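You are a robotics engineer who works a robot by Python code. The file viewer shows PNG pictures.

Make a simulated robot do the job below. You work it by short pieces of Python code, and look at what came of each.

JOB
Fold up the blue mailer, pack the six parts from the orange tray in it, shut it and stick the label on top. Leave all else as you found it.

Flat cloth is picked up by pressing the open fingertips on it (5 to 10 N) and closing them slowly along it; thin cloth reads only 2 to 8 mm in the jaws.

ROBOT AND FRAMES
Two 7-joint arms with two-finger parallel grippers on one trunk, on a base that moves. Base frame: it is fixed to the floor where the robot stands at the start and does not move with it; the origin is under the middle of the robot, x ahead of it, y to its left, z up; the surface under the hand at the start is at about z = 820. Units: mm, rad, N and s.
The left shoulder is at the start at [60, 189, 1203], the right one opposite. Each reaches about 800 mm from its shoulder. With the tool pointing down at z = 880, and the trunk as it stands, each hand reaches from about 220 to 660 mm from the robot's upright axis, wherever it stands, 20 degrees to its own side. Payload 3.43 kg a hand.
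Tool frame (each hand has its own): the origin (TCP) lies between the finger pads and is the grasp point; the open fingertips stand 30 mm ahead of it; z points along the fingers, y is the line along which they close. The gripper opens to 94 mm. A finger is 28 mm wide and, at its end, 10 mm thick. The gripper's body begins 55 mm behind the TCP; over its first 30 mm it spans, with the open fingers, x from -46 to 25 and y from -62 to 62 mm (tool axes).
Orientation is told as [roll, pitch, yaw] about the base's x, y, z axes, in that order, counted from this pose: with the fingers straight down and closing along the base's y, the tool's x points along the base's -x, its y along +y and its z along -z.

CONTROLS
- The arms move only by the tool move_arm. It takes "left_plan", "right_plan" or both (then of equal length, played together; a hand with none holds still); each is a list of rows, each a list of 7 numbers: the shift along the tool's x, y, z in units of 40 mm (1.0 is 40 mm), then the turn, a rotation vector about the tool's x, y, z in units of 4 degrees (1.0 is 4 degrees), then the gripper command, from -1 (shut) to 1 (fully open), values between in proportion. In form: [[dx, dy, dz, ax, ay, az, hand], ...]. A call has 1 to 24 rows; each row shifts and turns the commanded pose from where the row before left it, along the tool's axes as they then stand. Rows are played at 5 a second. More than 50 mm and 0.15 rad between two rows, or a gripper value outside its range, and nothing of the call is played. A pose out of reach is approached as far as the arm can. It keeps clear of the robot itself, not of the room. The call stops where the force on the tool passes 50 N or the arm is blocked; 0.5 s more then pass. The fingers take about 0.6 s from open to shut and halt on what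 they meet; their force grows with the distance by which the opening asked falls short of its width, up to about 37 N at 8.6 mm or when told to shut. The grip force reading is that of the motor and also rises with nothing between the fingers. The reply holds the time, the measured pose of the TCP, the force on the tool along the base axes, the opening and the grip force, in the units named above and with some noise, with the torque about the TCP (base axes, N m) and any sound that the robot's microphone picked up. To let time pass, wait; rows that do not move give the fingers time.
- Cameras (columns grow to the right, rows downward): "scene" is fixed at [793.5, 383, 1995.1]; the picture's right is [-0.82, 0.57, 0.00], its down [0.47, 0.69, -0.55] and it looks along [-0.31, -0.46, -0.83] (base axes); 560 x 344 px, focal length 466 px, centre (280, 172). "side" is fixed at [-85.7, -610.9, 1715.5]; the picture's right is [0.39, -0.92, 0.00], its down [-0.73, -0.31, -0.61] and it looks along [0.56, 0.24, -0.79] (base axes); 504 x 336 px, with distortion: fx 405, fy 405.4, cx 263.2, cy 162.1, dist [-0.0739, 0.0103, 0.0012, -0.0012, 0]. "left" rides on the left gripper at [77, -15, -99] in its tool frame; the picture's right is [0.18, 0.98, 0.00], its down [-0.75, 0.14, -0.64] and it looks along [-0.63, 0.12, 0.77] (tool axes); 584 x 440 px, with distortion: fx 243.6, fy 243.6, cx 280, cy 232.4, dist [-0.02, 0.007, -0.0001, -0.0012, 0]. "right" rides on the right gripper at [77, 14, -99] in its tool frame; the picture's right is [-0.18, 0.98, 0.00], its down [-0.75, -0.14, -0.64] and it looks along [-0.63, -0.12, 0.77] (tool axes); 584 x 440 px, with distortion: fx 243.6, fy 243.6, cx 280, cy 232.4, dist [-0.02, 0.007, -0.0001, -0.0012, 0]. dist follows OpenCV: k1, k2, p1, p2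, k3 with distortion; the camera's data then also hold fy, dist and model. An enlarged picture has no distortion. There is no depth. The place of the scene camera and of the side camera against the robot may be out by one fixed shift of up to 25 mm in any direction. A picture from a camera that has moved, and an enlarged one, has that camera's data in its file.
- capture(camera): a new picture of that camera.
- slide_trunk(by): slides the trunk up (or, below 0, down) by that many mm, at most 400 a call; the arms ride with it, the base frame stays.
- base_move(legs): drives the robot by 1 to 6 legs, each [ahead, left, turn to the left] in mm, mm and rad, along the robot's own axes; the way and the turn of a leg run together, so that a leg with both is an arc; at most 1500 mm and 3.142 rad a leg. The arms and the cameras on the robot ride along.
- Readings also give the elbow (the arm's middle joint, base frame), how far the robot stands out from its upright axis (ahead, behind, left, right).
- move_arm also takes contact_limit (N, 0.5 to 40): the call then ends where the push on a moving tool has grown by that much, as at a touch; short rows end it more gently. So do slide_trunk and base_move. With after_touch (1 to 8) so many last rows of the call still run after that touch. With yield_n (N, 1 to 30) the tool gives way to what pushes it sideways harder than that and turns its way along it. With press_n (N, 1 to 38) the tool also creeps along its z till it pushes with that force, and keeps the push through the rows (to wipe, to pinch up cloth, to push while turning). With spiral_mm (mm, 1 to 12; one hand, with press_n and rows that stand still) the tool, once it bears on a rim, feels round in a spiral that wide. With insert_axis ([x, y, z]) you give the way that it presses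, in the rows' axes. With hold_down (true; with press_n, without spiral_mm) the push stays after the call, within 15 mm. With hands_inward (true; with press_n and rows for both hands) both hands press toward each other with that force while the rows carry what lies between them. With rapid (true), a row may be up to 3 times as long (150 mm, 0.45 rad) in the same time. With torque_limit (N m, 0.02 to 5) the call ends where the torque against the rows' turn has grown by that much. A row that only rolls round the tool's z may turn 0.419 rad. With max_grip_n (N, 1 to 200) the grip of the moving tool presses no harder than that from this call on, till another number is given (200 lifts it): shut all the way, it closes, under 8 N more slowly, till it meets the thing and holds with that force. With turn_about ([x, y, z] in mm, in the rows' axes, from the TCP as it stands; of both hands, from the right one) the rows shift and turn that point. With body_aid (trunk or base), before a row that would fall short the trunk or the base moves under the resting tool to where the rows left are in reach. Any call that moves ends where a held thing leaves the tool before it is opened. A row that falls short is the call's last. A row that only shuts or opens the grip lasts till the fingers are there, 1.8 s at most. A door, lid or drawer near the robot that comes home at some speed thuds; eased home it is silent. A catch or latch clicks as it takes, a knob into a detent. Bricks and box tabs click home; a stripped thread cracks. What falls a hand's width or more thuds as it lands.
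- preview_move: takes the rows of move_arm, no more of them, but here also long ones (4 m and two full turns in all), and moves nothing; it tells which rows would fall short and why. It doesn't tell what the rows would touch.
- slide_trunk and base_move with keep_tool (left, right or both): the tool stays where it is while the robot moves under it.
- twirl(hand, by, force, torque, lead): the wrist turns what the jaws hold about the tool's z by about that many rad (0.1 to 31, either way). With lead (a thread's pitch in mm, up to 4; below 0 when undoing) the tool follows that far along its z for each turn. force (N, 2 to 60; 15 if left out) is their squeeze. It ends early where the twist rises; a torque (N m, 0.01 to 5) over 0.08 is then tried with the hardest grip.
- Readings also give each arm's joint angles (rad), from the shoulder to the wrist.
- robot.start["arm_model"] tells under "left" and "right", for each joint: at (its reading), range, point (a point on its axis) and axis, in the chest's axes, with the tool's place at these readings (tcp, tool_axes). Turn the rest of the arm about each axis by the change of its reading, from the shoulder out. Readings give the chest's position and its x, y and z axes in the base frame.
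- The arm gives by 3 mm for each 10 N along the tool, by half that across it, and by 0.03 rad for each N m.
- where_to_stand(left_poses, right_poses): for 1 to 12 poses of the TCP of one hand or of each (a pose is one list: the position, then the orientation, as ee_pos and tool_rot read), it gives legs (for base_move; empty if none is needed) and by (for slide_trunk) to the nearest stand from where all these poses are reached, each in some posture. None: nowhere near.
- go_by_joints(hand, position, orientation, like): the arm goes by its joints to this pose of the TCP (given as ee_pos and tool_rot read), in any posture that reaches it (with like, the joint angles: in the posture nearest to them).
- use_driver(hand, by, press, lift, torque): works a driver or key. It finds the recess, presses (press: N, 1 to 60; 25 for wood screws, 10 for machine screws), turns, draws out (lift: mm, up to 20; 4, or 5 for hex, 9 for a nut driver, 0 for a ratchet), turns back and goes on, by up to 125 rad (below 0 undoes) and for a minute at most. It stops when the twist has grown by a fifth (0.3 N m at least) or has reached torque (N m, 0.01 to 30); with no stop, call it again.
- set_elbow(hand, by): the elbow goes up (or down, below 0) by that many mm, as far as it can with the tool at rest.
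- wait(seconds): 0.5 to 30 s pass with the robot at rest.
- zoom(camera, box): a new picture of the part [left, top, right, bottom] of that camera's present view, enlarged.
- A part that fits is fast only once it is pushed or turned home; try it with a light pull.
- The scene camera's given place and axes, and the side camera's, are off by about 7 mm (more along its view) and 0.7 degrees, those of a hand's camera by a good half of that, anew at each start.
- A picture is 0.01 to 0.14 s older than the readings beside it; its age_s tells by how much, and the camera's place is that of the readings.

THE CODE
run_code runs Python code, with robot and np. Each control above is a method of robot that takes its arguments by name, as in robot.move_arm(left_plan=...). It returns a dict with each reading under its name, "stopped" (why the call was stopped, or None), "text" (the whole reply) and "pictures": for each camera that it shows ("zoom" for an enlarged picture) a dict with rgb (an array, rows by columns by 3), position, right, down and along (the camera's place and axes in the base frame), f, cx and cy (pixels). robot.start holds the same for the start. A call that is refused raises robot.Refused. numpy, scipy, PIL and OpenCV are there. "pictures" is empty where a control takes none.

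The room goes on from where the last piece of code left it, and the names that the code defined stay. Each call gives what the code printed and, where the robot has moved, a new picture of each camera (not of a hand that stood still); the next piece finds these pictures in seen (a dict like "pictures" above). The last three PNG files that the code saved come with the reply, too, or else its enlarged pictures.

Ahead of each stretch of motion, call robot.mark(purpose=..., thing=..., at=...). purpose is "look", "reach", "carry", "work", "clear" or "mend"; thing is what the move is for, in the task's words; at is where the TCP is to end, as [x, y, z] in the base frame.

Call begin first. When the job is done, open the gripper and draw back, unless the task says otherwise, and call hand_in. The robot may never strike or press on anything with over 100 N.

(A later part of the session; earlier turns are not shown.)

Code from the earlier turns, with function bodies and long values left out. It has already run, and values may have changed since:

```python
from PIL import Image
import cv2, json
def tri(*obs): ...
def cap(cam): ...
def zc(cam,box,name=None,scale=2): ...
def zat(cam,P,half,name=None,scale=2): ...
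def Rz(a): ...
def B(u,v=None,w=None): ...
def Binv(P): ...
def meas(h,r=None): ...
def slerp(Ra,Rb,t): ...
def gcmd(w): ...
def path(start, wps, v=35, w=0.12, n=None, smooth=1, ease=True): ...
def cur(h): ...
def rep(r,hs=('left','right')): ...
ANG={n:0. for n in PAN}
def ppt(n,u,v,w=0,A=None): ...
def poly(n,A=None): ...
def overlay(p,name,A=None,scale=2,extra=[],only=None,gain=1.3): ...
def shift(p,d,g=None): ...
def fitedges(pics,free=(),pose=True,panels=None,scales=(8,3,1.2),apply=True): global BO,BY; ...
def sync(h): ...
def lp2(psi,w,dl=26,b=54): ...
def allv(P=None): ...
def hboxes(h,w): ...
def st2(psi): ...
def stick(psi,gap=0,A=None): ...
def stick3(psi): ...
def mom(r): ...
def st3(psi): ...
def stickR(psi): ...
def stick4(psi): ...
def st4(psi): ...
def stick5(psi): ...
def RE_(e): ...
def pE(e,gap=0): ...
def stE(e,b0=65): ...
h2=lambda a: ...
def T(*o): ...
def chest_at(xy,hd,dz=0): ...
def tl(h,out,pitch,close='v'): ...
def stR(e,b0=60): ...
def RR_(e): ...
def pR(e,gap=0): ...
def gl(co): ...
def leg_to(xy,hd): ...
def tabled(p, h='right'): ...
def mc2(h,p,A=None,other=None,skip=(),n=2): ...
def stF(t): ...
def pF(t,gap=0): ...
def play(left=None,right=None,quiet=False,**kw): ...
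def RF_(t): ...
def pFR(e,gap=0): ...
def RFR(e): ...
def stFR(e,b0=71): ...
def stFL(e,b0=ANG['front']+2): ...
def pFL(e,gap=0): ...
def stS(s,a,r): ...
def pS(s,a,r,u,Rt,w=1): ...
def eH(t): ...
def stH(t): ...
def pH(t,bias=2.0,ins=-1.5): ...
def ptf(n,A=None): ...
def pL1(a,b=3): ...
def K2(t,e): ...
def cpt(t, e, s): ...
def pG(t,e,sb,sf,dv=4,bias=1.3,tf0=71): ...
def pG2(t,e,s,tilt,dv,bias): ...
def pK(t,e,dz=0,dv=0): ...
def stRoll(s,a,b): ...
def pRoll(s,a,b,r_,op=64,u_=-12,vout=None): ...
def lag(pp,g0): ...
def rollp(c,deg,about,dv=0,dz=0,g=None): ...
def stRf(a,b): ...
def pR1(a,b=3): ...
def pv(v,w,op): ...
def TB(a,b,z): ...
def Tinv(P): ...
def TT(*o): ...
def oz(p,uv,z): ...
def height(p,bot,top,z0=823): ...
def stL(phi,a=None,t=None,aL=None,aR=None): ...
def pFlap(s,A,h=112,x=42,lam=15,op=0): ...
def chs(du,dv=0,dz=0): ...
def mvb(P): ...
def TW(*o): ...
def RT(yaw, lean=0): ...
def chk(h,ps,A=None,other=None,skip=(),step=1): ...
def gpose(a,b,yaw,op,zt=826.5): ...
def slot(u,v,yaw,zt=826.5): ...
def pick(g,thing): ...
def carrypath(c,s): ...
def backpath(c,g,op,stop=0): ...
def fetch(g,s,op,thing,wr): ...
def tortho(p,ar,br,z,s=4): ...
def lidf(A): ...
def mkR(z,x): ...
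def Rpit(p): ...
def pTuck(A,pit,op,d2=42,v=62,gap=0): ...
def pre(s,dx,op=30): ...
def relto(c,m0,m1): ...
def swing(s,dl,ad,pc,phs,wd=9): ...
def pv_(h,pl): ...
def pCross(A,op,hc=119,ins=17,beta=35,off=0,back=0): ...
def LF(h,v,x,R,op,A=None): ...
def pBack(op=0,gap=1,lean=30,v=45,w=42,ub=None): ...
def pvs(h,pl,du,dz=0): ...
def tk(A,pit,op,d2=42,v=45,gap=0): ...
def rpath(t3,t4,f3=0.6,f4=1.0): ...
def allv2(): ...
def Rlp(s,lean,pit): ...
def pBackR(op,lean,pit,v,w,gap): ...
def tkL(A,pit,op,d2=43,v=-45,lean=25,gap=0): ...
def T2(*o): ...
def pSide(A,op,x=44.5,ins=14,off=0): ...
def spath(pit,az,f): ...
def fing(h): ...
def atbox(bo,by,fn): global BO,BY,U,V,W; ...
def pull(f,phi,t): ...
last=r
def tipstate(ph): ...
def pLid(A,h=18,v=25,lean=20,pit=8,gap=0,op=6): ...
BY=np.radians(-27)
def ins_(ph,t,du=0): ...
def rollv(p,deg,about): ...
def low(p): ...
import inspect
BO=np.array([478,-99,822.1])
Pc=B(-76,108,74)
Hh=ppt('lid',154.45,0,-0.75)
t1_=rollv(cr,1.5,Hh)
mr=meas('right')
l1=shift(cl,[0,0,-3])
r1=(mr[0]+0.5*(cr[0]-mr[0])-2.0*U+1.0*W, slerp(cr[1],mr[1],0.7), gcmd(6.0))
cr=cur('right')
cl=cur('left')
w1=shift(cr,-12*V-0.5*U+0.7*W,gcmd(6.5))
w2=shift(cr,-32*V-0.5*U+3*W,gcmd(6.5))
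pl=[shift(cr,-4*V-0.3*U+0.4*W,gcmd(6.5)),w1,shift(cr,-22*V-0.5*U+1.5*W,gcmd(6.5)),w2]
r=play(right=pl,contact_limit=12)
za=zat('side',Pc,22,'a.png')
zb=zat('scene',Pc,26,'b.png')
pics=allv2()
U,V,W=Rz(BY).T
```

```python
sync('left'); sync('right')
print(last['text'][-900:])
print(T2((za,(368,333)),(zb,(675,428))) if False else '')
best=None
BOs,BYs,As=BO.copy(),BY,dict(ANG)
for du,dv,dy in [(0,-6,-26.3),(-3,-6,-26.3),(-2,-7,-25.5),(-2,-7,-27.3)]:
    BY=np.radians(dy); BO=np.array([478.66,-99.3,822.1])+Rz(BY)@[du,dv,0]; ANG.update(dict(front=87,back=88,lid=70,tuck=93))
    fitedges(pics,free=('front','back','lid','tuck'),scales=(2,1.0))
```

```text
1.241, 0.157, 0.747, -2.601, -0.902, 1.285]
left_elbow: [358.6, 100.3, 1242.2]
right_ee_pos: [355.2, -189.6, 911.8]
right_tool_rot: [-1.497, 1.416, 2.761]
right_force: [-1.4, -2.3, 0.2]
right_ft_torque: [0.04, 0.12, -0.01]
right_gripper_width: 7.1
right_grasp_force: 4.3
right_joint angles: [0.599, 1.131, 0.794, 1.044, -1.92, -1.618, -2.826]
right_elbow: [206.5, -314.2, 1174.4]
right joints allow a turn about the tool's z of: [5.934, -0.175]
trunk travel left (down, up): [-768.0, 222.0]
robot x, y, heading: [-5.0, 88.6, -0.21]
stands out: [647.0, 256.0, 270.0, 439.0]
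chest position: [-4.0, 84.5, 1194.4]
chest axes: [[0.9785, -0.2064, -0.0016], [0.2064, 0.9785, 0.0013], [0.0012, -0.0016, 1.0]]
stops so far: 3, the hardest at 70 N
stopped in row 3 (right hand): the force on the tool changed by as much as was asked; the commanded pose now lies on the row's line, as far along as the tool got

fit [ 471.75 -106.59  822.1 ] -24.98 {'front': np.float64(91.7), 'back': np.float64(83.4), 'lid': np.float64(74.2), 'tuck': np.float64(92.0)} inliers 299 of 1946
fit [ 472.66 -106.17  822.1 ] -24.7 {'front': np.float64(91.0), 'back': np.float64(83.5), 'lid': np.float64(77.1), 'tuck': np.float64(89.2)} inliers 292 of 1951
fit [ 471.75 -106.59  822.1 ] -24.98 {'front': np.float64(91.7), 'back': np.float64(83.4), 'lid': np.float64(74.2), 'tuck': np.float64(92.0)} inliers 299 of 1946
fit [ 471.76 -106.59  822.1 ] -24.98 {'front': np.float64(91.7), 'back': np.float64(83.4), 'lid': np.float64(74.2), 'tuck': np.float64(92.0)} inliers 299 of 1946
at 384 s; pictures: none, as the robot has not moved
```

```python
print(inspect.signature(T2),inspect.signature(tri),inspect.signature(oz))
def sv(p,name,gain=1.6,scale=2):
    im=cv2.resize(np.clip(np.array(p['rgb'])*gain,0,255).astype(np.uint8),None,fx=scale,fy=scale,interpolation=cv2.INTER_CUBIC); Image.fromarray(im).save(name)
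sA=zat('scene',B(0,60,50),62); sB=zat('side',B(0,0,70),70)
sv(sA,'a.png'); sv(sB,'b.png'); sv(cap('left'),'c.png',1.0)
```

```text
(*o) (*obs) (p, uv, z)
at 384 s; pictures: a.png, b.png, c.png
```

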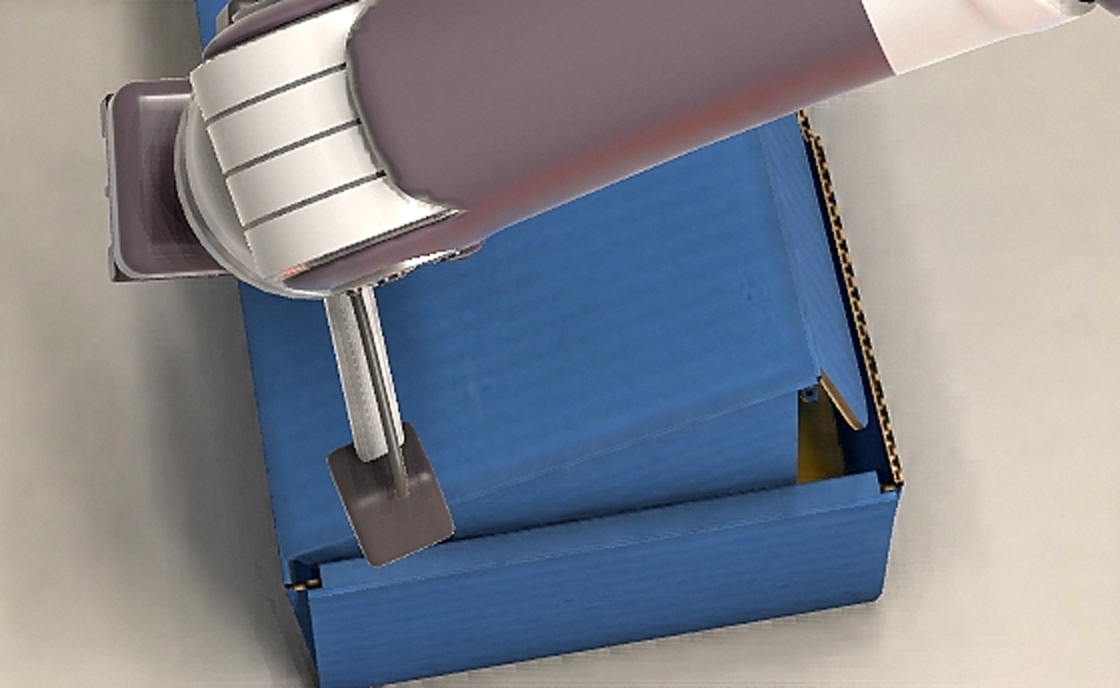

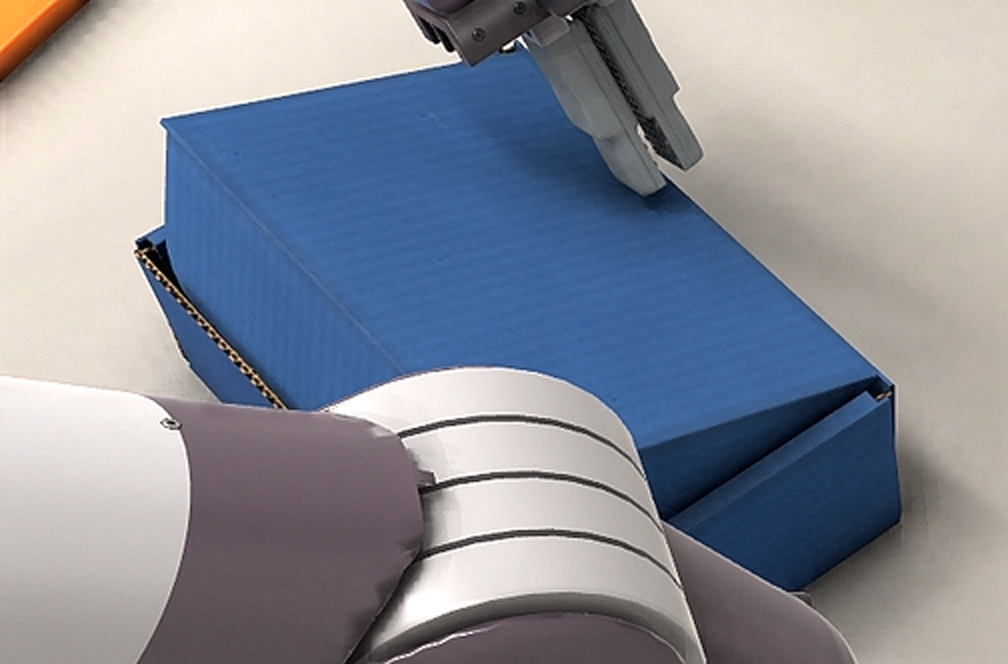

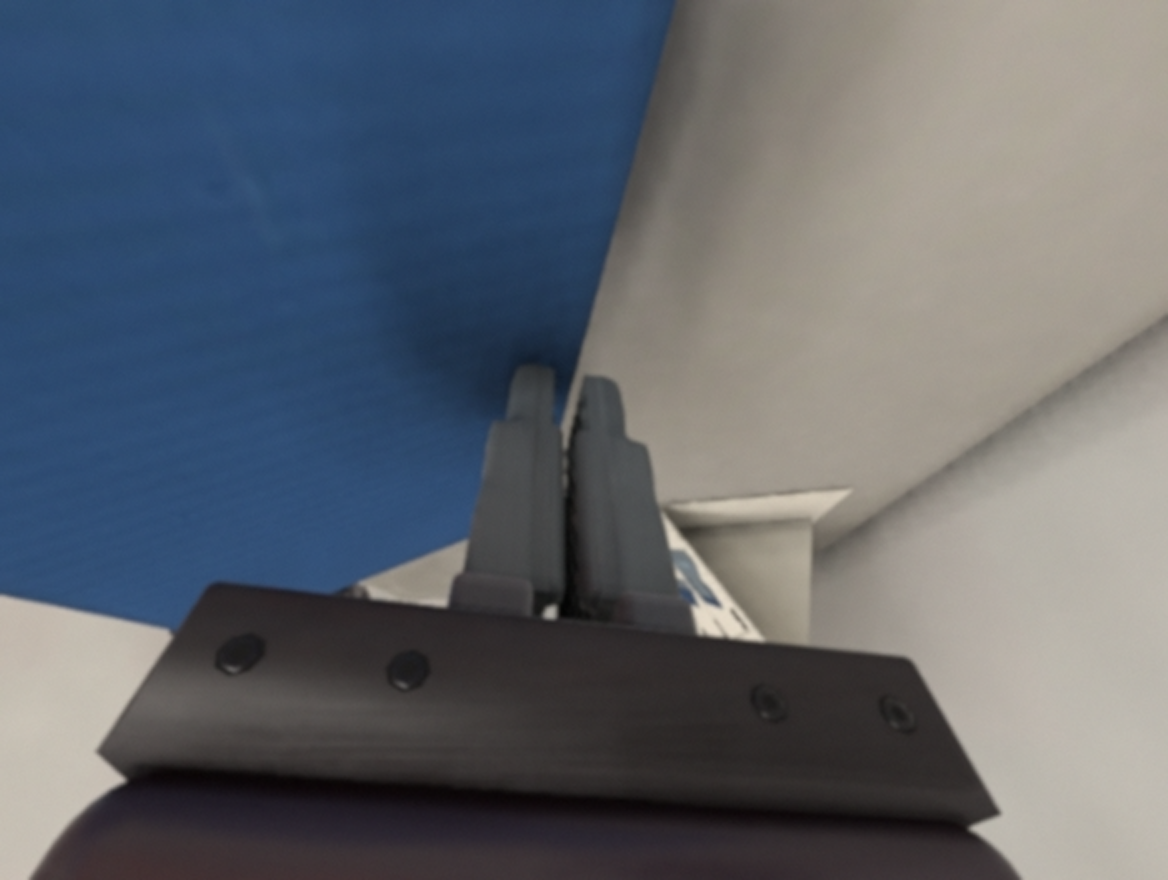

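```python
print('FL top',T2((sA,(897,495)),(sB,(136,241))))
print('FL top fine',T2((zb,(675,428)),(za,(368,333))))
print('front wall end',T2((zb,(682,403)),(za,(370,370))))
print('lid FL',T2((sA,(818,384)),(sB,(161,123))))
a=oz(sA,(880,598),821); b=oz(sB,(901,522),821); c=oz(sA,(308,592),894.5); d=oz(sA,(897,495),894.5); e=oz(sA,(360,687),821); f_=oz(sB,(892,398),894.5)
print(a,b,c,d,e,f_)
print('yaw top',np.degrees(np.arctan2(*(c-d)[1::-1])),'yaw bottom',np.degrees(np.arctan2(*(e-a)[1::-1])),'diag',np.linalg.norm(a-b),(a+b)/2)
for P_ in (a,b,c,d,f_): print(Binv(P_))
overlay(sA,'a.png'); overlay(sB,'b.png'); overlay(cap('right'),'c.png',extra=fing('right'))
```

```text
FL top (array([452.7,  47.2, 895.4]), array([0.3, 0.3]))
FL top fine (array([452.3,  46.9, 896.3]), array([0.3, 0.3]))
front wall end (array([448.9,  44.4, 894.4]), array([0., 0.]))
lid FL (array([468.4,  27.9, 952.4]), array([0.1, 0.1]))
[220.5 134.5 821. ] [ 322.3 -149.5  821. ] [381.1  95.5 894.5] [220.1 134.8 894.5] [370.4  98.6 821. ] [ 324.7 -149.7  894.5]
yaw top -13.71761077710086 yaw bottom -13.468263000765154 diag 301.6939508840043 [271.4  -7.5 821. ]
[-329.56  112.43   -1.1 ]
[-117.35 -102.01   -1.1 ]
[-167.52  144.9    72.4 ]
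[-330.05  112.53   72.4 ]
[-115.09 -101.18   72.4 ]
at 384 s; pictures: a.png, b.png, c.png
```

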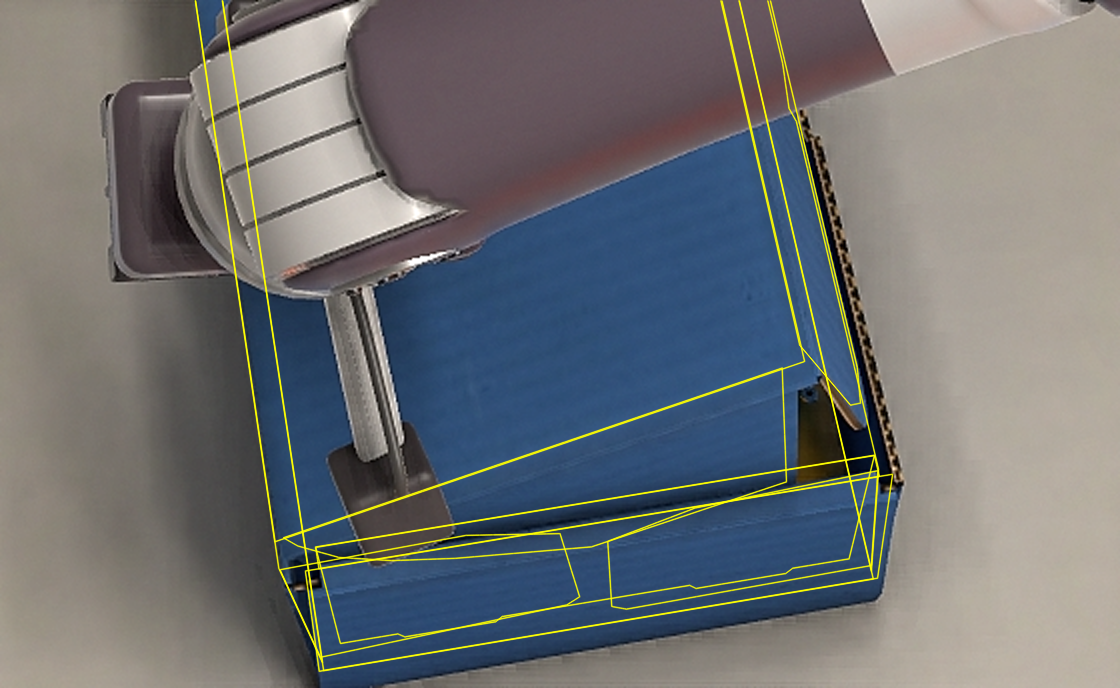

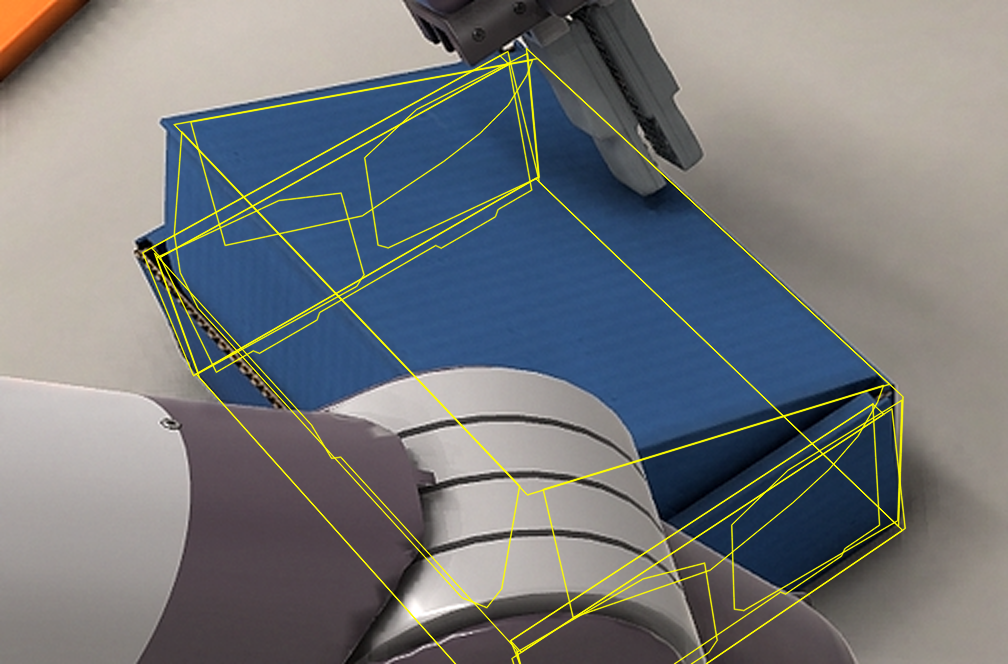

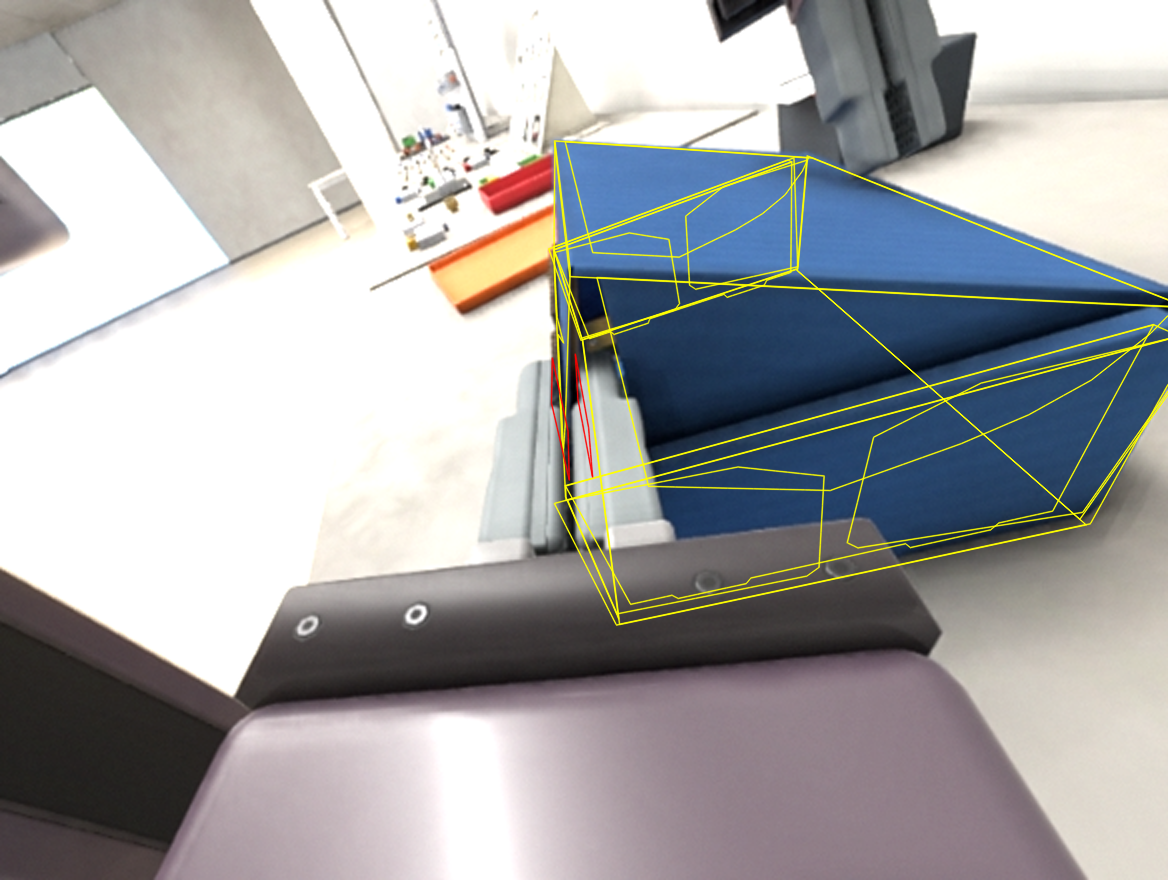

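```python
BO=np.array(TB(271.4,-7.5,822.1)); BY=np.radians(-24.9); ANG.update(dict(front=87,back=87,lid=71.5,tuck=91))
print(BO)
pics=[sA,sB,za,zb,cap('right')]
fitedges(pics[:4],free=('front','back','lid','tuck'),scales=(1.5,0.8)); U,V,W=Rz(BY).T
print('phi',ANG['lid']+ANG['back']-90, Binv(ppt('tuck',154.45+159+67,0)))
for n in ('dustR','earFR','tuck'): print(n,Binv(poly(n)).round(1).tolist())
for f_ in fing('right'): print(Binv(f_).round(1).tolist())
zr=zc('right',[235,110,365,260]); sv(zr,'a.png',1.3)
overlay(zr,'b.png',extra=fing('right'),only=['tuck','front','dustR','lid','spineR'])
zs=zat('scene',B(-70,-115,85),22); sv(zs,'c.png')
```

```text
[ 474.52 -102.47  822.1 ]
fit [ 473.93 -102.59  822.1 ] -24.84 {'front': np.float64(86.7), 'back': np.float64(85.3), 'lid': np.float64(73.9), 'tuck': np.float64(91.1)} inliers 245 of 1014
phi 69.22232829289794 [-82.98  -0.    64.97]
dustR [[85.0, -114.1, 72.9], [81.5, -114.4, 66.4], [71.0, -115.2, 55.5], [56.5, -115.8, 48.3], [38.7, -116.4, 43.4], [-0.2, -117.4, 36.9], [-56.7, -117.4, 58.3], [-55.4, -114.1, 126.1]]
earFR [[-81.7, -121.8, 2.2], [-8.8, -121.8, 6.5], [-4.7, -121.8, 10.7], [-7.5, -121.8, 58.4], [-33.3, -121.8, 69.3], [-85.7, -121.8, 69.7]]
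tuck [[-61.2, 109.4, 128.3], [-76.8, 109.4, 84.5], [-81.5, 103.4, 71.4], [-83.8, 89.5, 64.8], [-83.8, -89.5, 64.8], [-81.5, -103.4, 71.4], [-76.8, -109.4, 84.5], [-61.2, -109.4, 128.3]]
[[-69.9, -126.0, 76.1], [-69.4, -101.0, 75.9], [-65.1, -100.7, 103.5], [-65.6, -125.7, 103.8]]
[[-77.0, -125.8, 77.2], [-76.4, -100.8, 77.0], [-72.1, -100.6, 104.6], [-72.6, -125.6, 104.9]]
at 384 s; pictures: a.png, b.png, c.png
```

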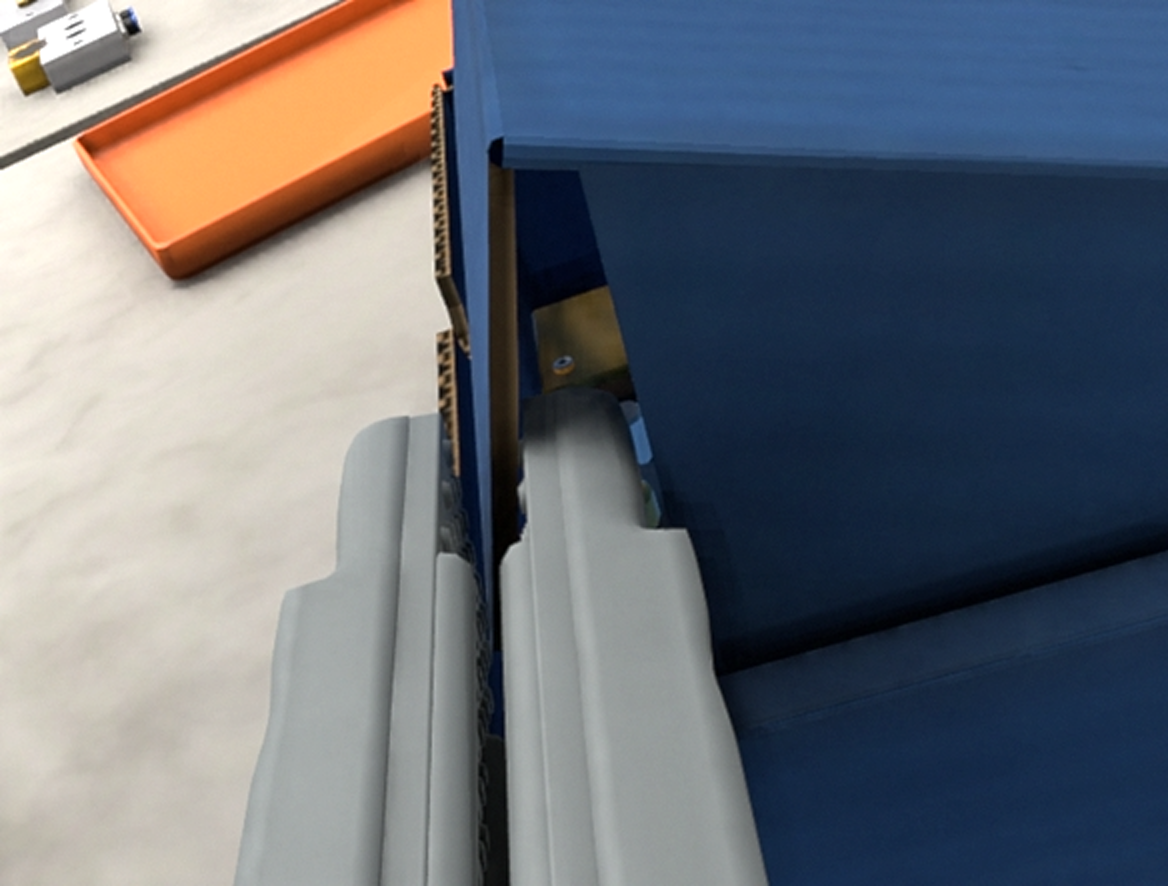

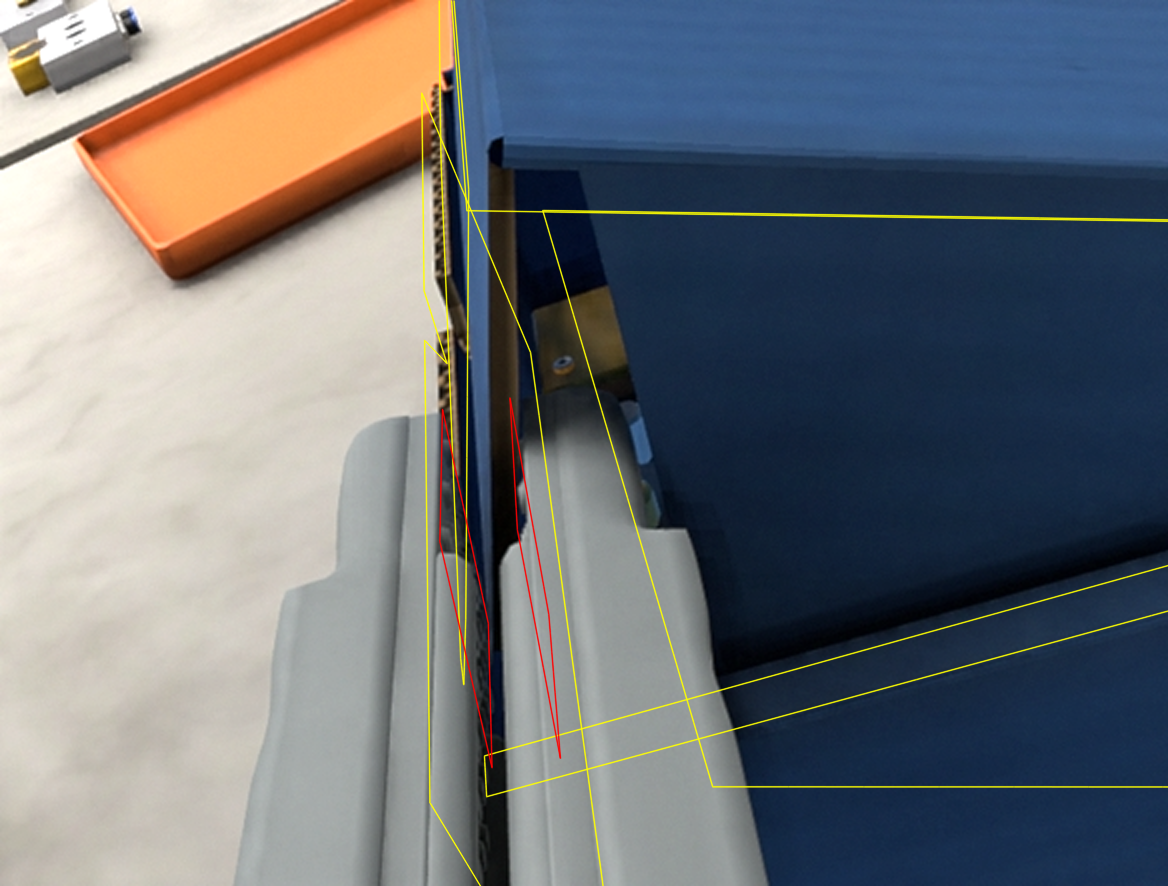

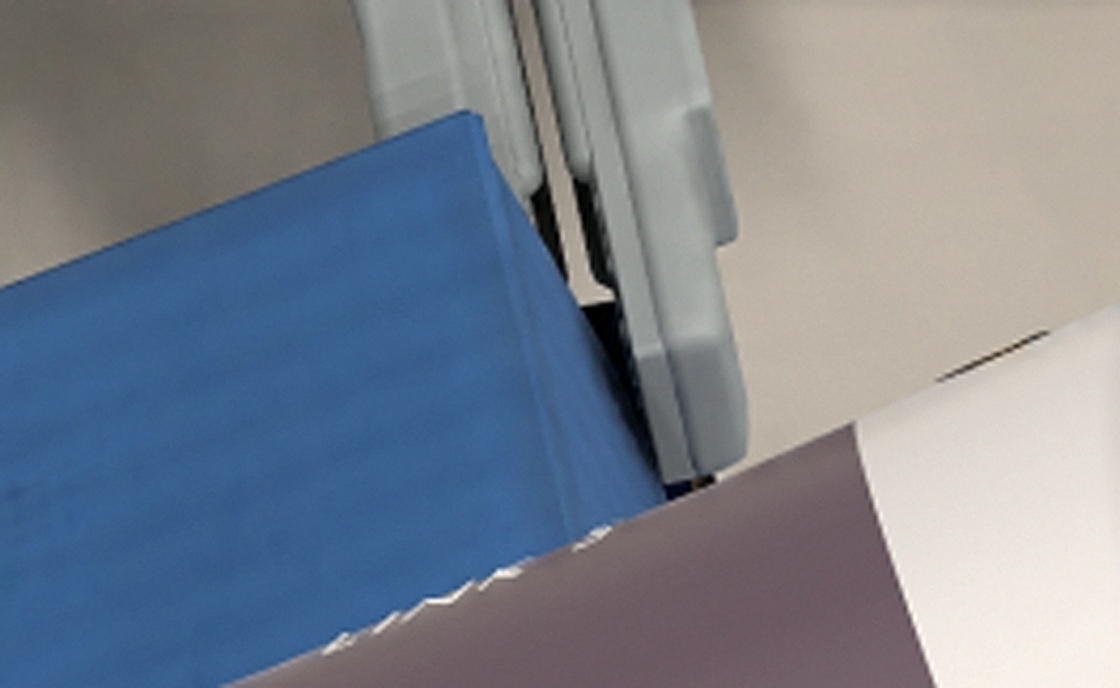

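```python
ANG['lid']=ANG['lid']-0.6
cl=cur('left'); print(Binv(cl[0]), (Rz(BY).T@cl[1]).round(2))
print((Rz(BY).T@Rlp(1,24,8)).round(2))
A=dict(ANG)
tp=pLid(A,135,20,24,8,0,7); O,eh,n=lidf(A); N=-n if n[2]<0 else n
print(Binv(tp[0]),N@Rz(BY))
up0=shift(cl,18*N-6*U); mid=(0.5*(cl[0]+tp[0])+26*N,slerp(cl[1],tp[1],0.6),cl[2]); pre=shift(tp,16*N+4*U,cl[2]); pre2=shift(tp,6*N,cl[2])
pl=path(cl,[up0,mid,pre,pre2],v=22)
print(len(pl),pv_('left',pl)[:200]); chk('left',pl[1:],A,cur('right'))
print([mc2('left',p,A,n=1) for p in pl])
```

```text
[ 81.75  25.66 114.44] [[ 0.09  0.99  0.11]
 [ 0.91 -0.03 -0.42]
 [-0.41  0.14 -0.9 ]]
[[ 0.06  0.99  0.13]
 [ 0.91  0.   -0.41]
 [-0.4   0.14 -0.9 ]]
[-29.44  19.41 155.83] [0.36 0.   0.93]
8 every row is in reach
left clearances {'f-/lid': (6.7, 6), 'hands': (103.0, 6)}
['f-/lid 12', 'f-/lid 19', 'f-/lid 24', 'f-/lid 26', 'f-/lid 24', 'f-/lid 20', 'f-/lid 15', 'f-/lid 7']
at 384 s; pictures: scene, side
```

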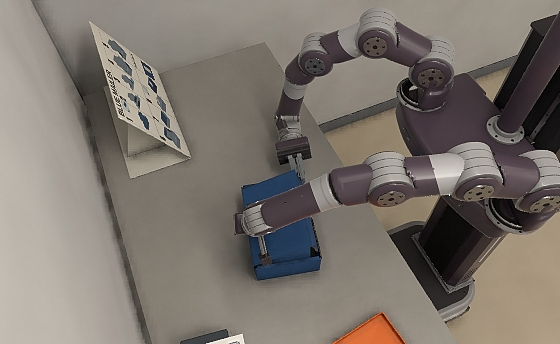

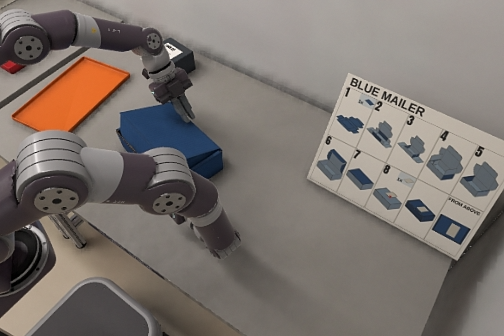

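```python
robot.mark(purpose='reach',thing='blue mailer: lid, near its front edge',at=[float(a) for a in tp[0]])
r=play(left=pl); rep(r,('left',))
c=cur('left')
r=play(left=[shift(c,-3*N),shift(c,-6*N),shift(c,-8*N),shift(c,-10*N)],contact_limit=3); rep(r)
print(Binv(meas('left')[0]),Binv(tp[0]))
za=zat('side',Pc,22); zb=zat('scene',Pc,26); sv(za,'a.png'); sv(zb,'b.png'); zr=zc('right',[235,110,365,260]); sv(zr,'c.png',1.3)
```

```text
t 386.1 stopped: None {"left joints allow a turn about the tool's z of": [4.363, -1.92], 'stops so far': '3, the hardest at 70 N'}
  left P [455.7 -73.4 981.8] cmd-P [ 1.66 -0.13  1.72] dR 0.4 F [-0.2, 0.1, 0.1] T [0.0, 0.01, -0.01] w 7.0 0.1 q [-0.37  0.63  0.49  1.36 -2.37 -0.59  1.04]
t 386.1 stopped: None {"left joints allow a turn about the tool's z of": [4.363, -1.92], 'stops so far': '3, the hardest at 70 N'}
  left P [455.7 -73.4 981.8] cmd-P [ 1.66 -0.13  1.72] dR 0.4 F [-0.2, 0.1, 0.1] T [0.0, 0.01, -0.01] w 7.0 0.1 q [-0.37  0.63  0.49  1.36 -2.37 -0.59  1.04]
t 387.0 stopped: stopped in row 2 (left hand): the force on the tool changed by as much as was asked; the commanded pose now lies on the row's line, as far along as the tool got {"left joints allow a turn about the tool's z of": [4.189, -1.92], 'stops so far': '3, the hardest at 70 N', 'stopped in row 2 (left hand)': "the force on the tool changed by as much as was asked; the commanded pose now lies on the row's line, as far along as the tool got"}
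  left P [455.9 -73.1 981.7] cmd-P [-1.85  1.1  -7.49] dR 0.4 F [-0.4, -1.9, 0.8] T [-0.01, 0.03, 0.01] w 7.0 0.1 q [-0.37  0.64  0.49  1.36 -2.37 -0.59  1.04]
t 387.0 stopped: stopped in row 2 (left hand): the force on the tool changed by as much as was asked; the commanded pose now lies on the row's line, as far along as the tool got {"left joints allow a turn about the tool's z of": [4.189, -1.92], 'stops so far': '3, the hardest at 70 N', 'stopped in row 2 (left hand)': "the force on the tool changed by as much as was asked; the commanded pose now lies on the row's line, as far along as the tool got"}
  left P [455.9 -73.1 981.7] cmd-P [0. 0. 0.] dR 0.0 F [-0.4, -1.9, 0.8] T [-0.01, 0.03, 0.01] w 7.0 0.1 q [-0.37  0.64  0.49  1.36 -2.37 -0.59  1.04]
  right P [ 354.8 -189.   912.8] cmd-P [-0.09 -1.44 -0.56] dR 0.2 F [-1.8, -0.2, -0.4] T [0.0, 0.08, 0.04] w 6.8 3.7 q [ 0.6   1.13  0.8   1.04 -1.92 -1.62 -2.83]
[-28.75  19.19 159.6 ] [-29.44  19.41 155.83]
at 387 s; pictures: scene, left, side, a.png, b.png, c.png
```

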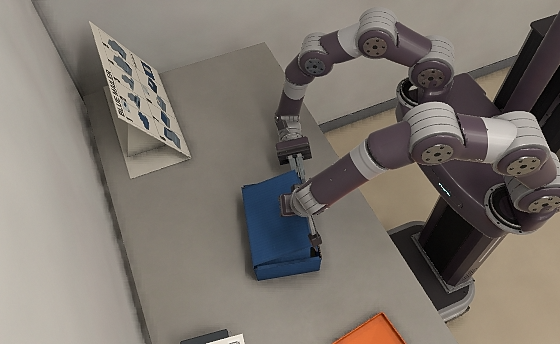

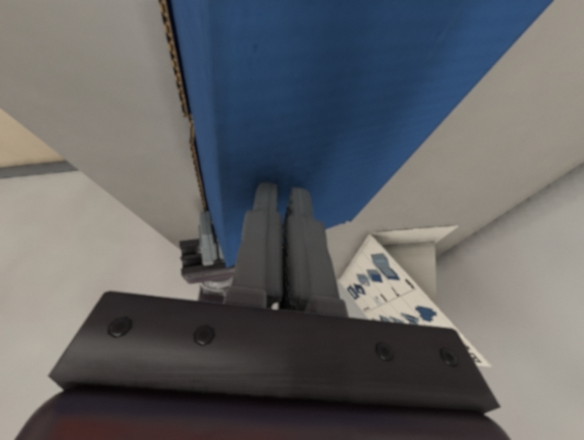

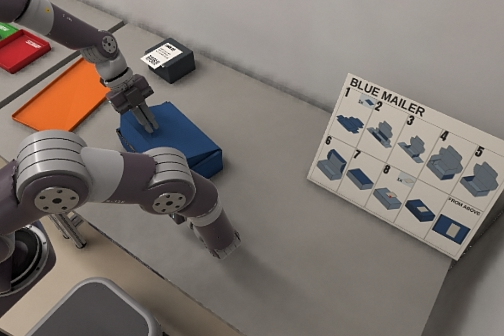

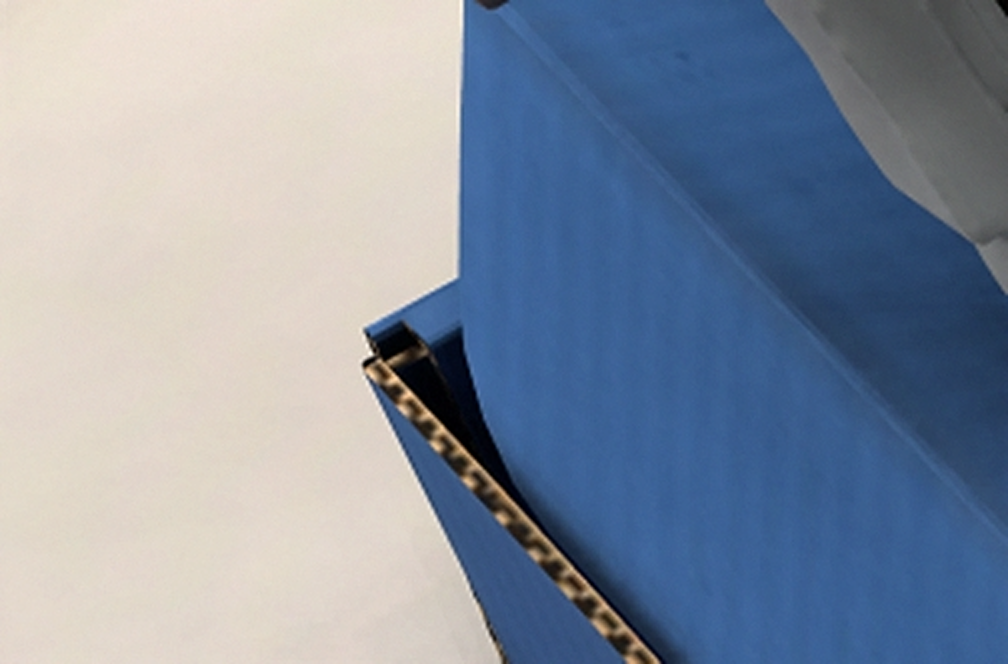

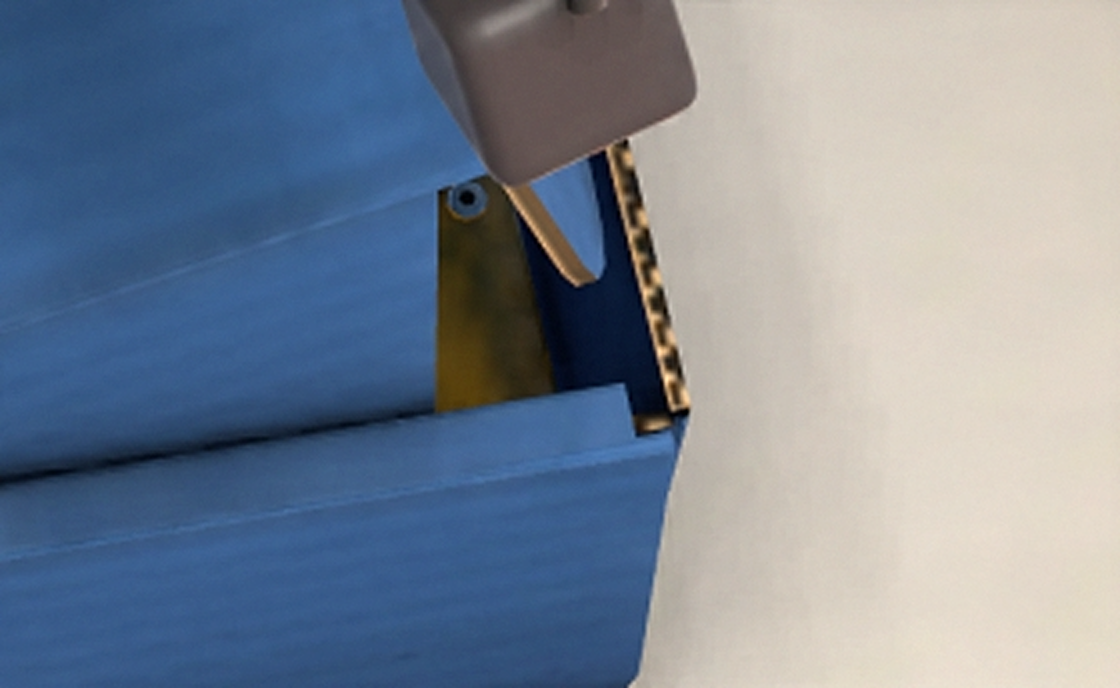

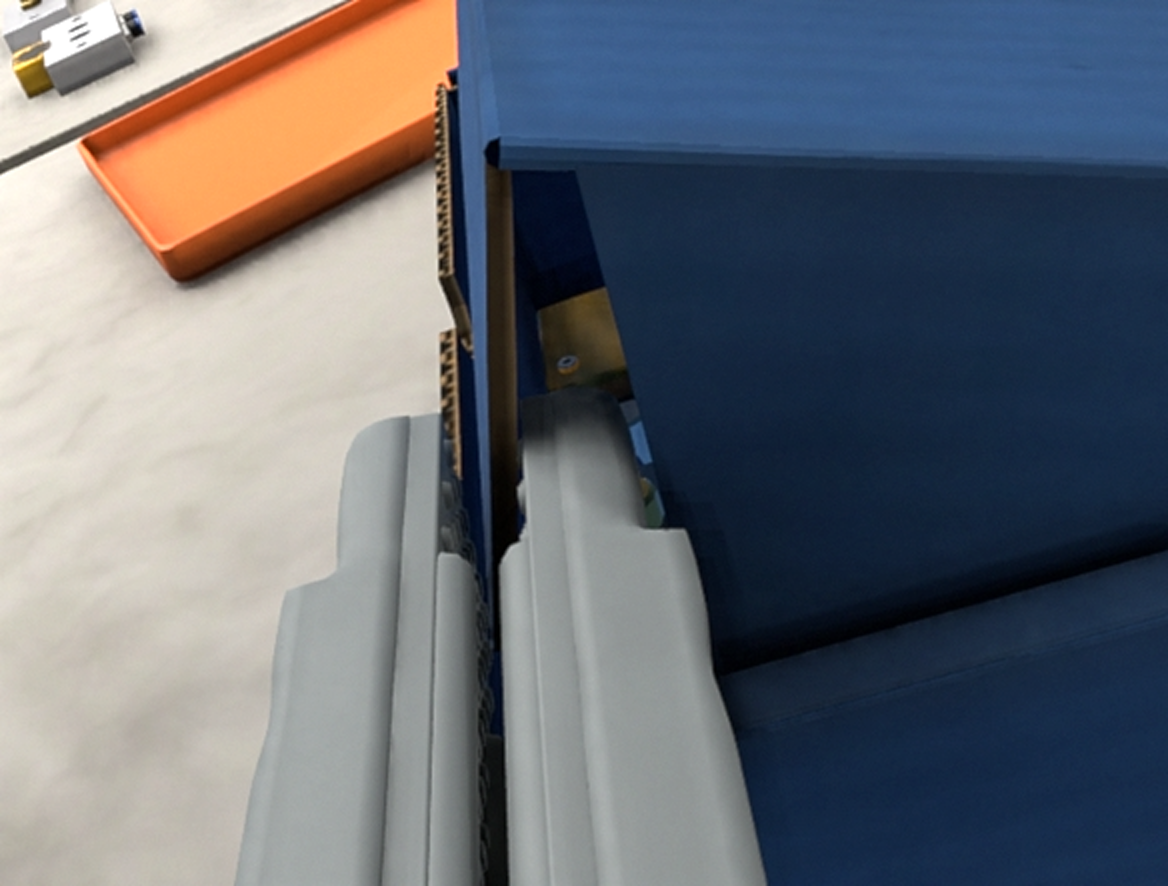

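```python
sync('left'); sync('right'); cl=cur('left'); cr=cur('right')
l1=shift(cl,-2.5*N); l2=shift(cl,-4.5*N)
r1=shift(cr,-1.3*U+0.8*W,gcmd(12)); r2=shift(cr,-2.6*U+1.6*W,gcmd(12))
robot.mark(purpose='clear',thing='blue mailer: let go of the tuck flap while the lid is held',at=[float(a) for a in r2[0]])
r=play(left=[l1,l2,l2,l2],right=[r1,r2,r2,r2]); rep(r)
print(Binv(meas('left')[0]),Binv(meas('right')[0]))
za=zat('side',Pc,22); zb=zat('scene',Pc,26); sv(za,'a.png'); sv(zb,'b.png'); zr=zc('right',[235,110,365,260]); sv(zr,'c.png',1.3)
```

```text
t 387.9 stopped: None {'left_mean force': [-1.52, -1.88, 5.24], 'right_mean force': [1.71, 0.17, -1.28], "left joints allow a turn about the tool's z of": [4.189, -1.92], "right joints allow a turn about the tool's z of": [5.934, -0.175], 'stops so far': '3, the hardest at 70 N'}
  left P [454.8 -71.8 979.5] cmd-P [-0.52 -0.35 -2.25] dR 0.1 F [-0.7, -2.7, 5.7] T [-0.04, 0.06, 0.05] w 6.6 0.1 q [-0.36  0.64  0.5   1.35 -2.36 -0.59  1.03]
  right P [ 351.8 -187.8  912.5] cmd-P [ 0.52 -0.27  1.42] dR 0.5 F [1.9, 0.0, -1.0] T [-0.02, 0.04, -0.02] w 11.9 1.1 q [ 0.6   1.12  0.81  1.05 -1.92 -1.61 -2.84]
t 387.9 stopped: None {'left_mean force': [-1.52, -1.88, 5.24], 'right_mean force': [1.71, 0.17, -1.28], "left joints allow a turn about the tool's z of": [4.189, -1.92], "right joints allow a turn about the tool's z of": [5.934, -0.175], 'stops so far': '3, the hardest at 70 N'}
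  left P [454.8 -71.8 979.5] cmd-P [-0.52 -0.35 -2.25] dR 0.1 F [-0.7, -2.7, 5.7] T [-0.04, 0.06, 0.05] w 6.6 0.1 q [-0.36  0.64  0.5   1.35 -2.36 -0.59  1.03]
  right P [ 351.8 -187.8  912.5] cmd-P [ 0.52 -0.27  1.42] dR 0.5 F [1.9, 0.0, -1.0] T [-0.02, 0.04, -0.02] w 11.9 1.1 q [ 0.6   1.12  0.81  1.05 -1.92 -1.61 -2.84]
[-30.3   19.91 157.4 ] [ -75.05 -128.63   90.4 ]
at 388 s; pictures: scene, right, side, a.png, b.png, c.png
```

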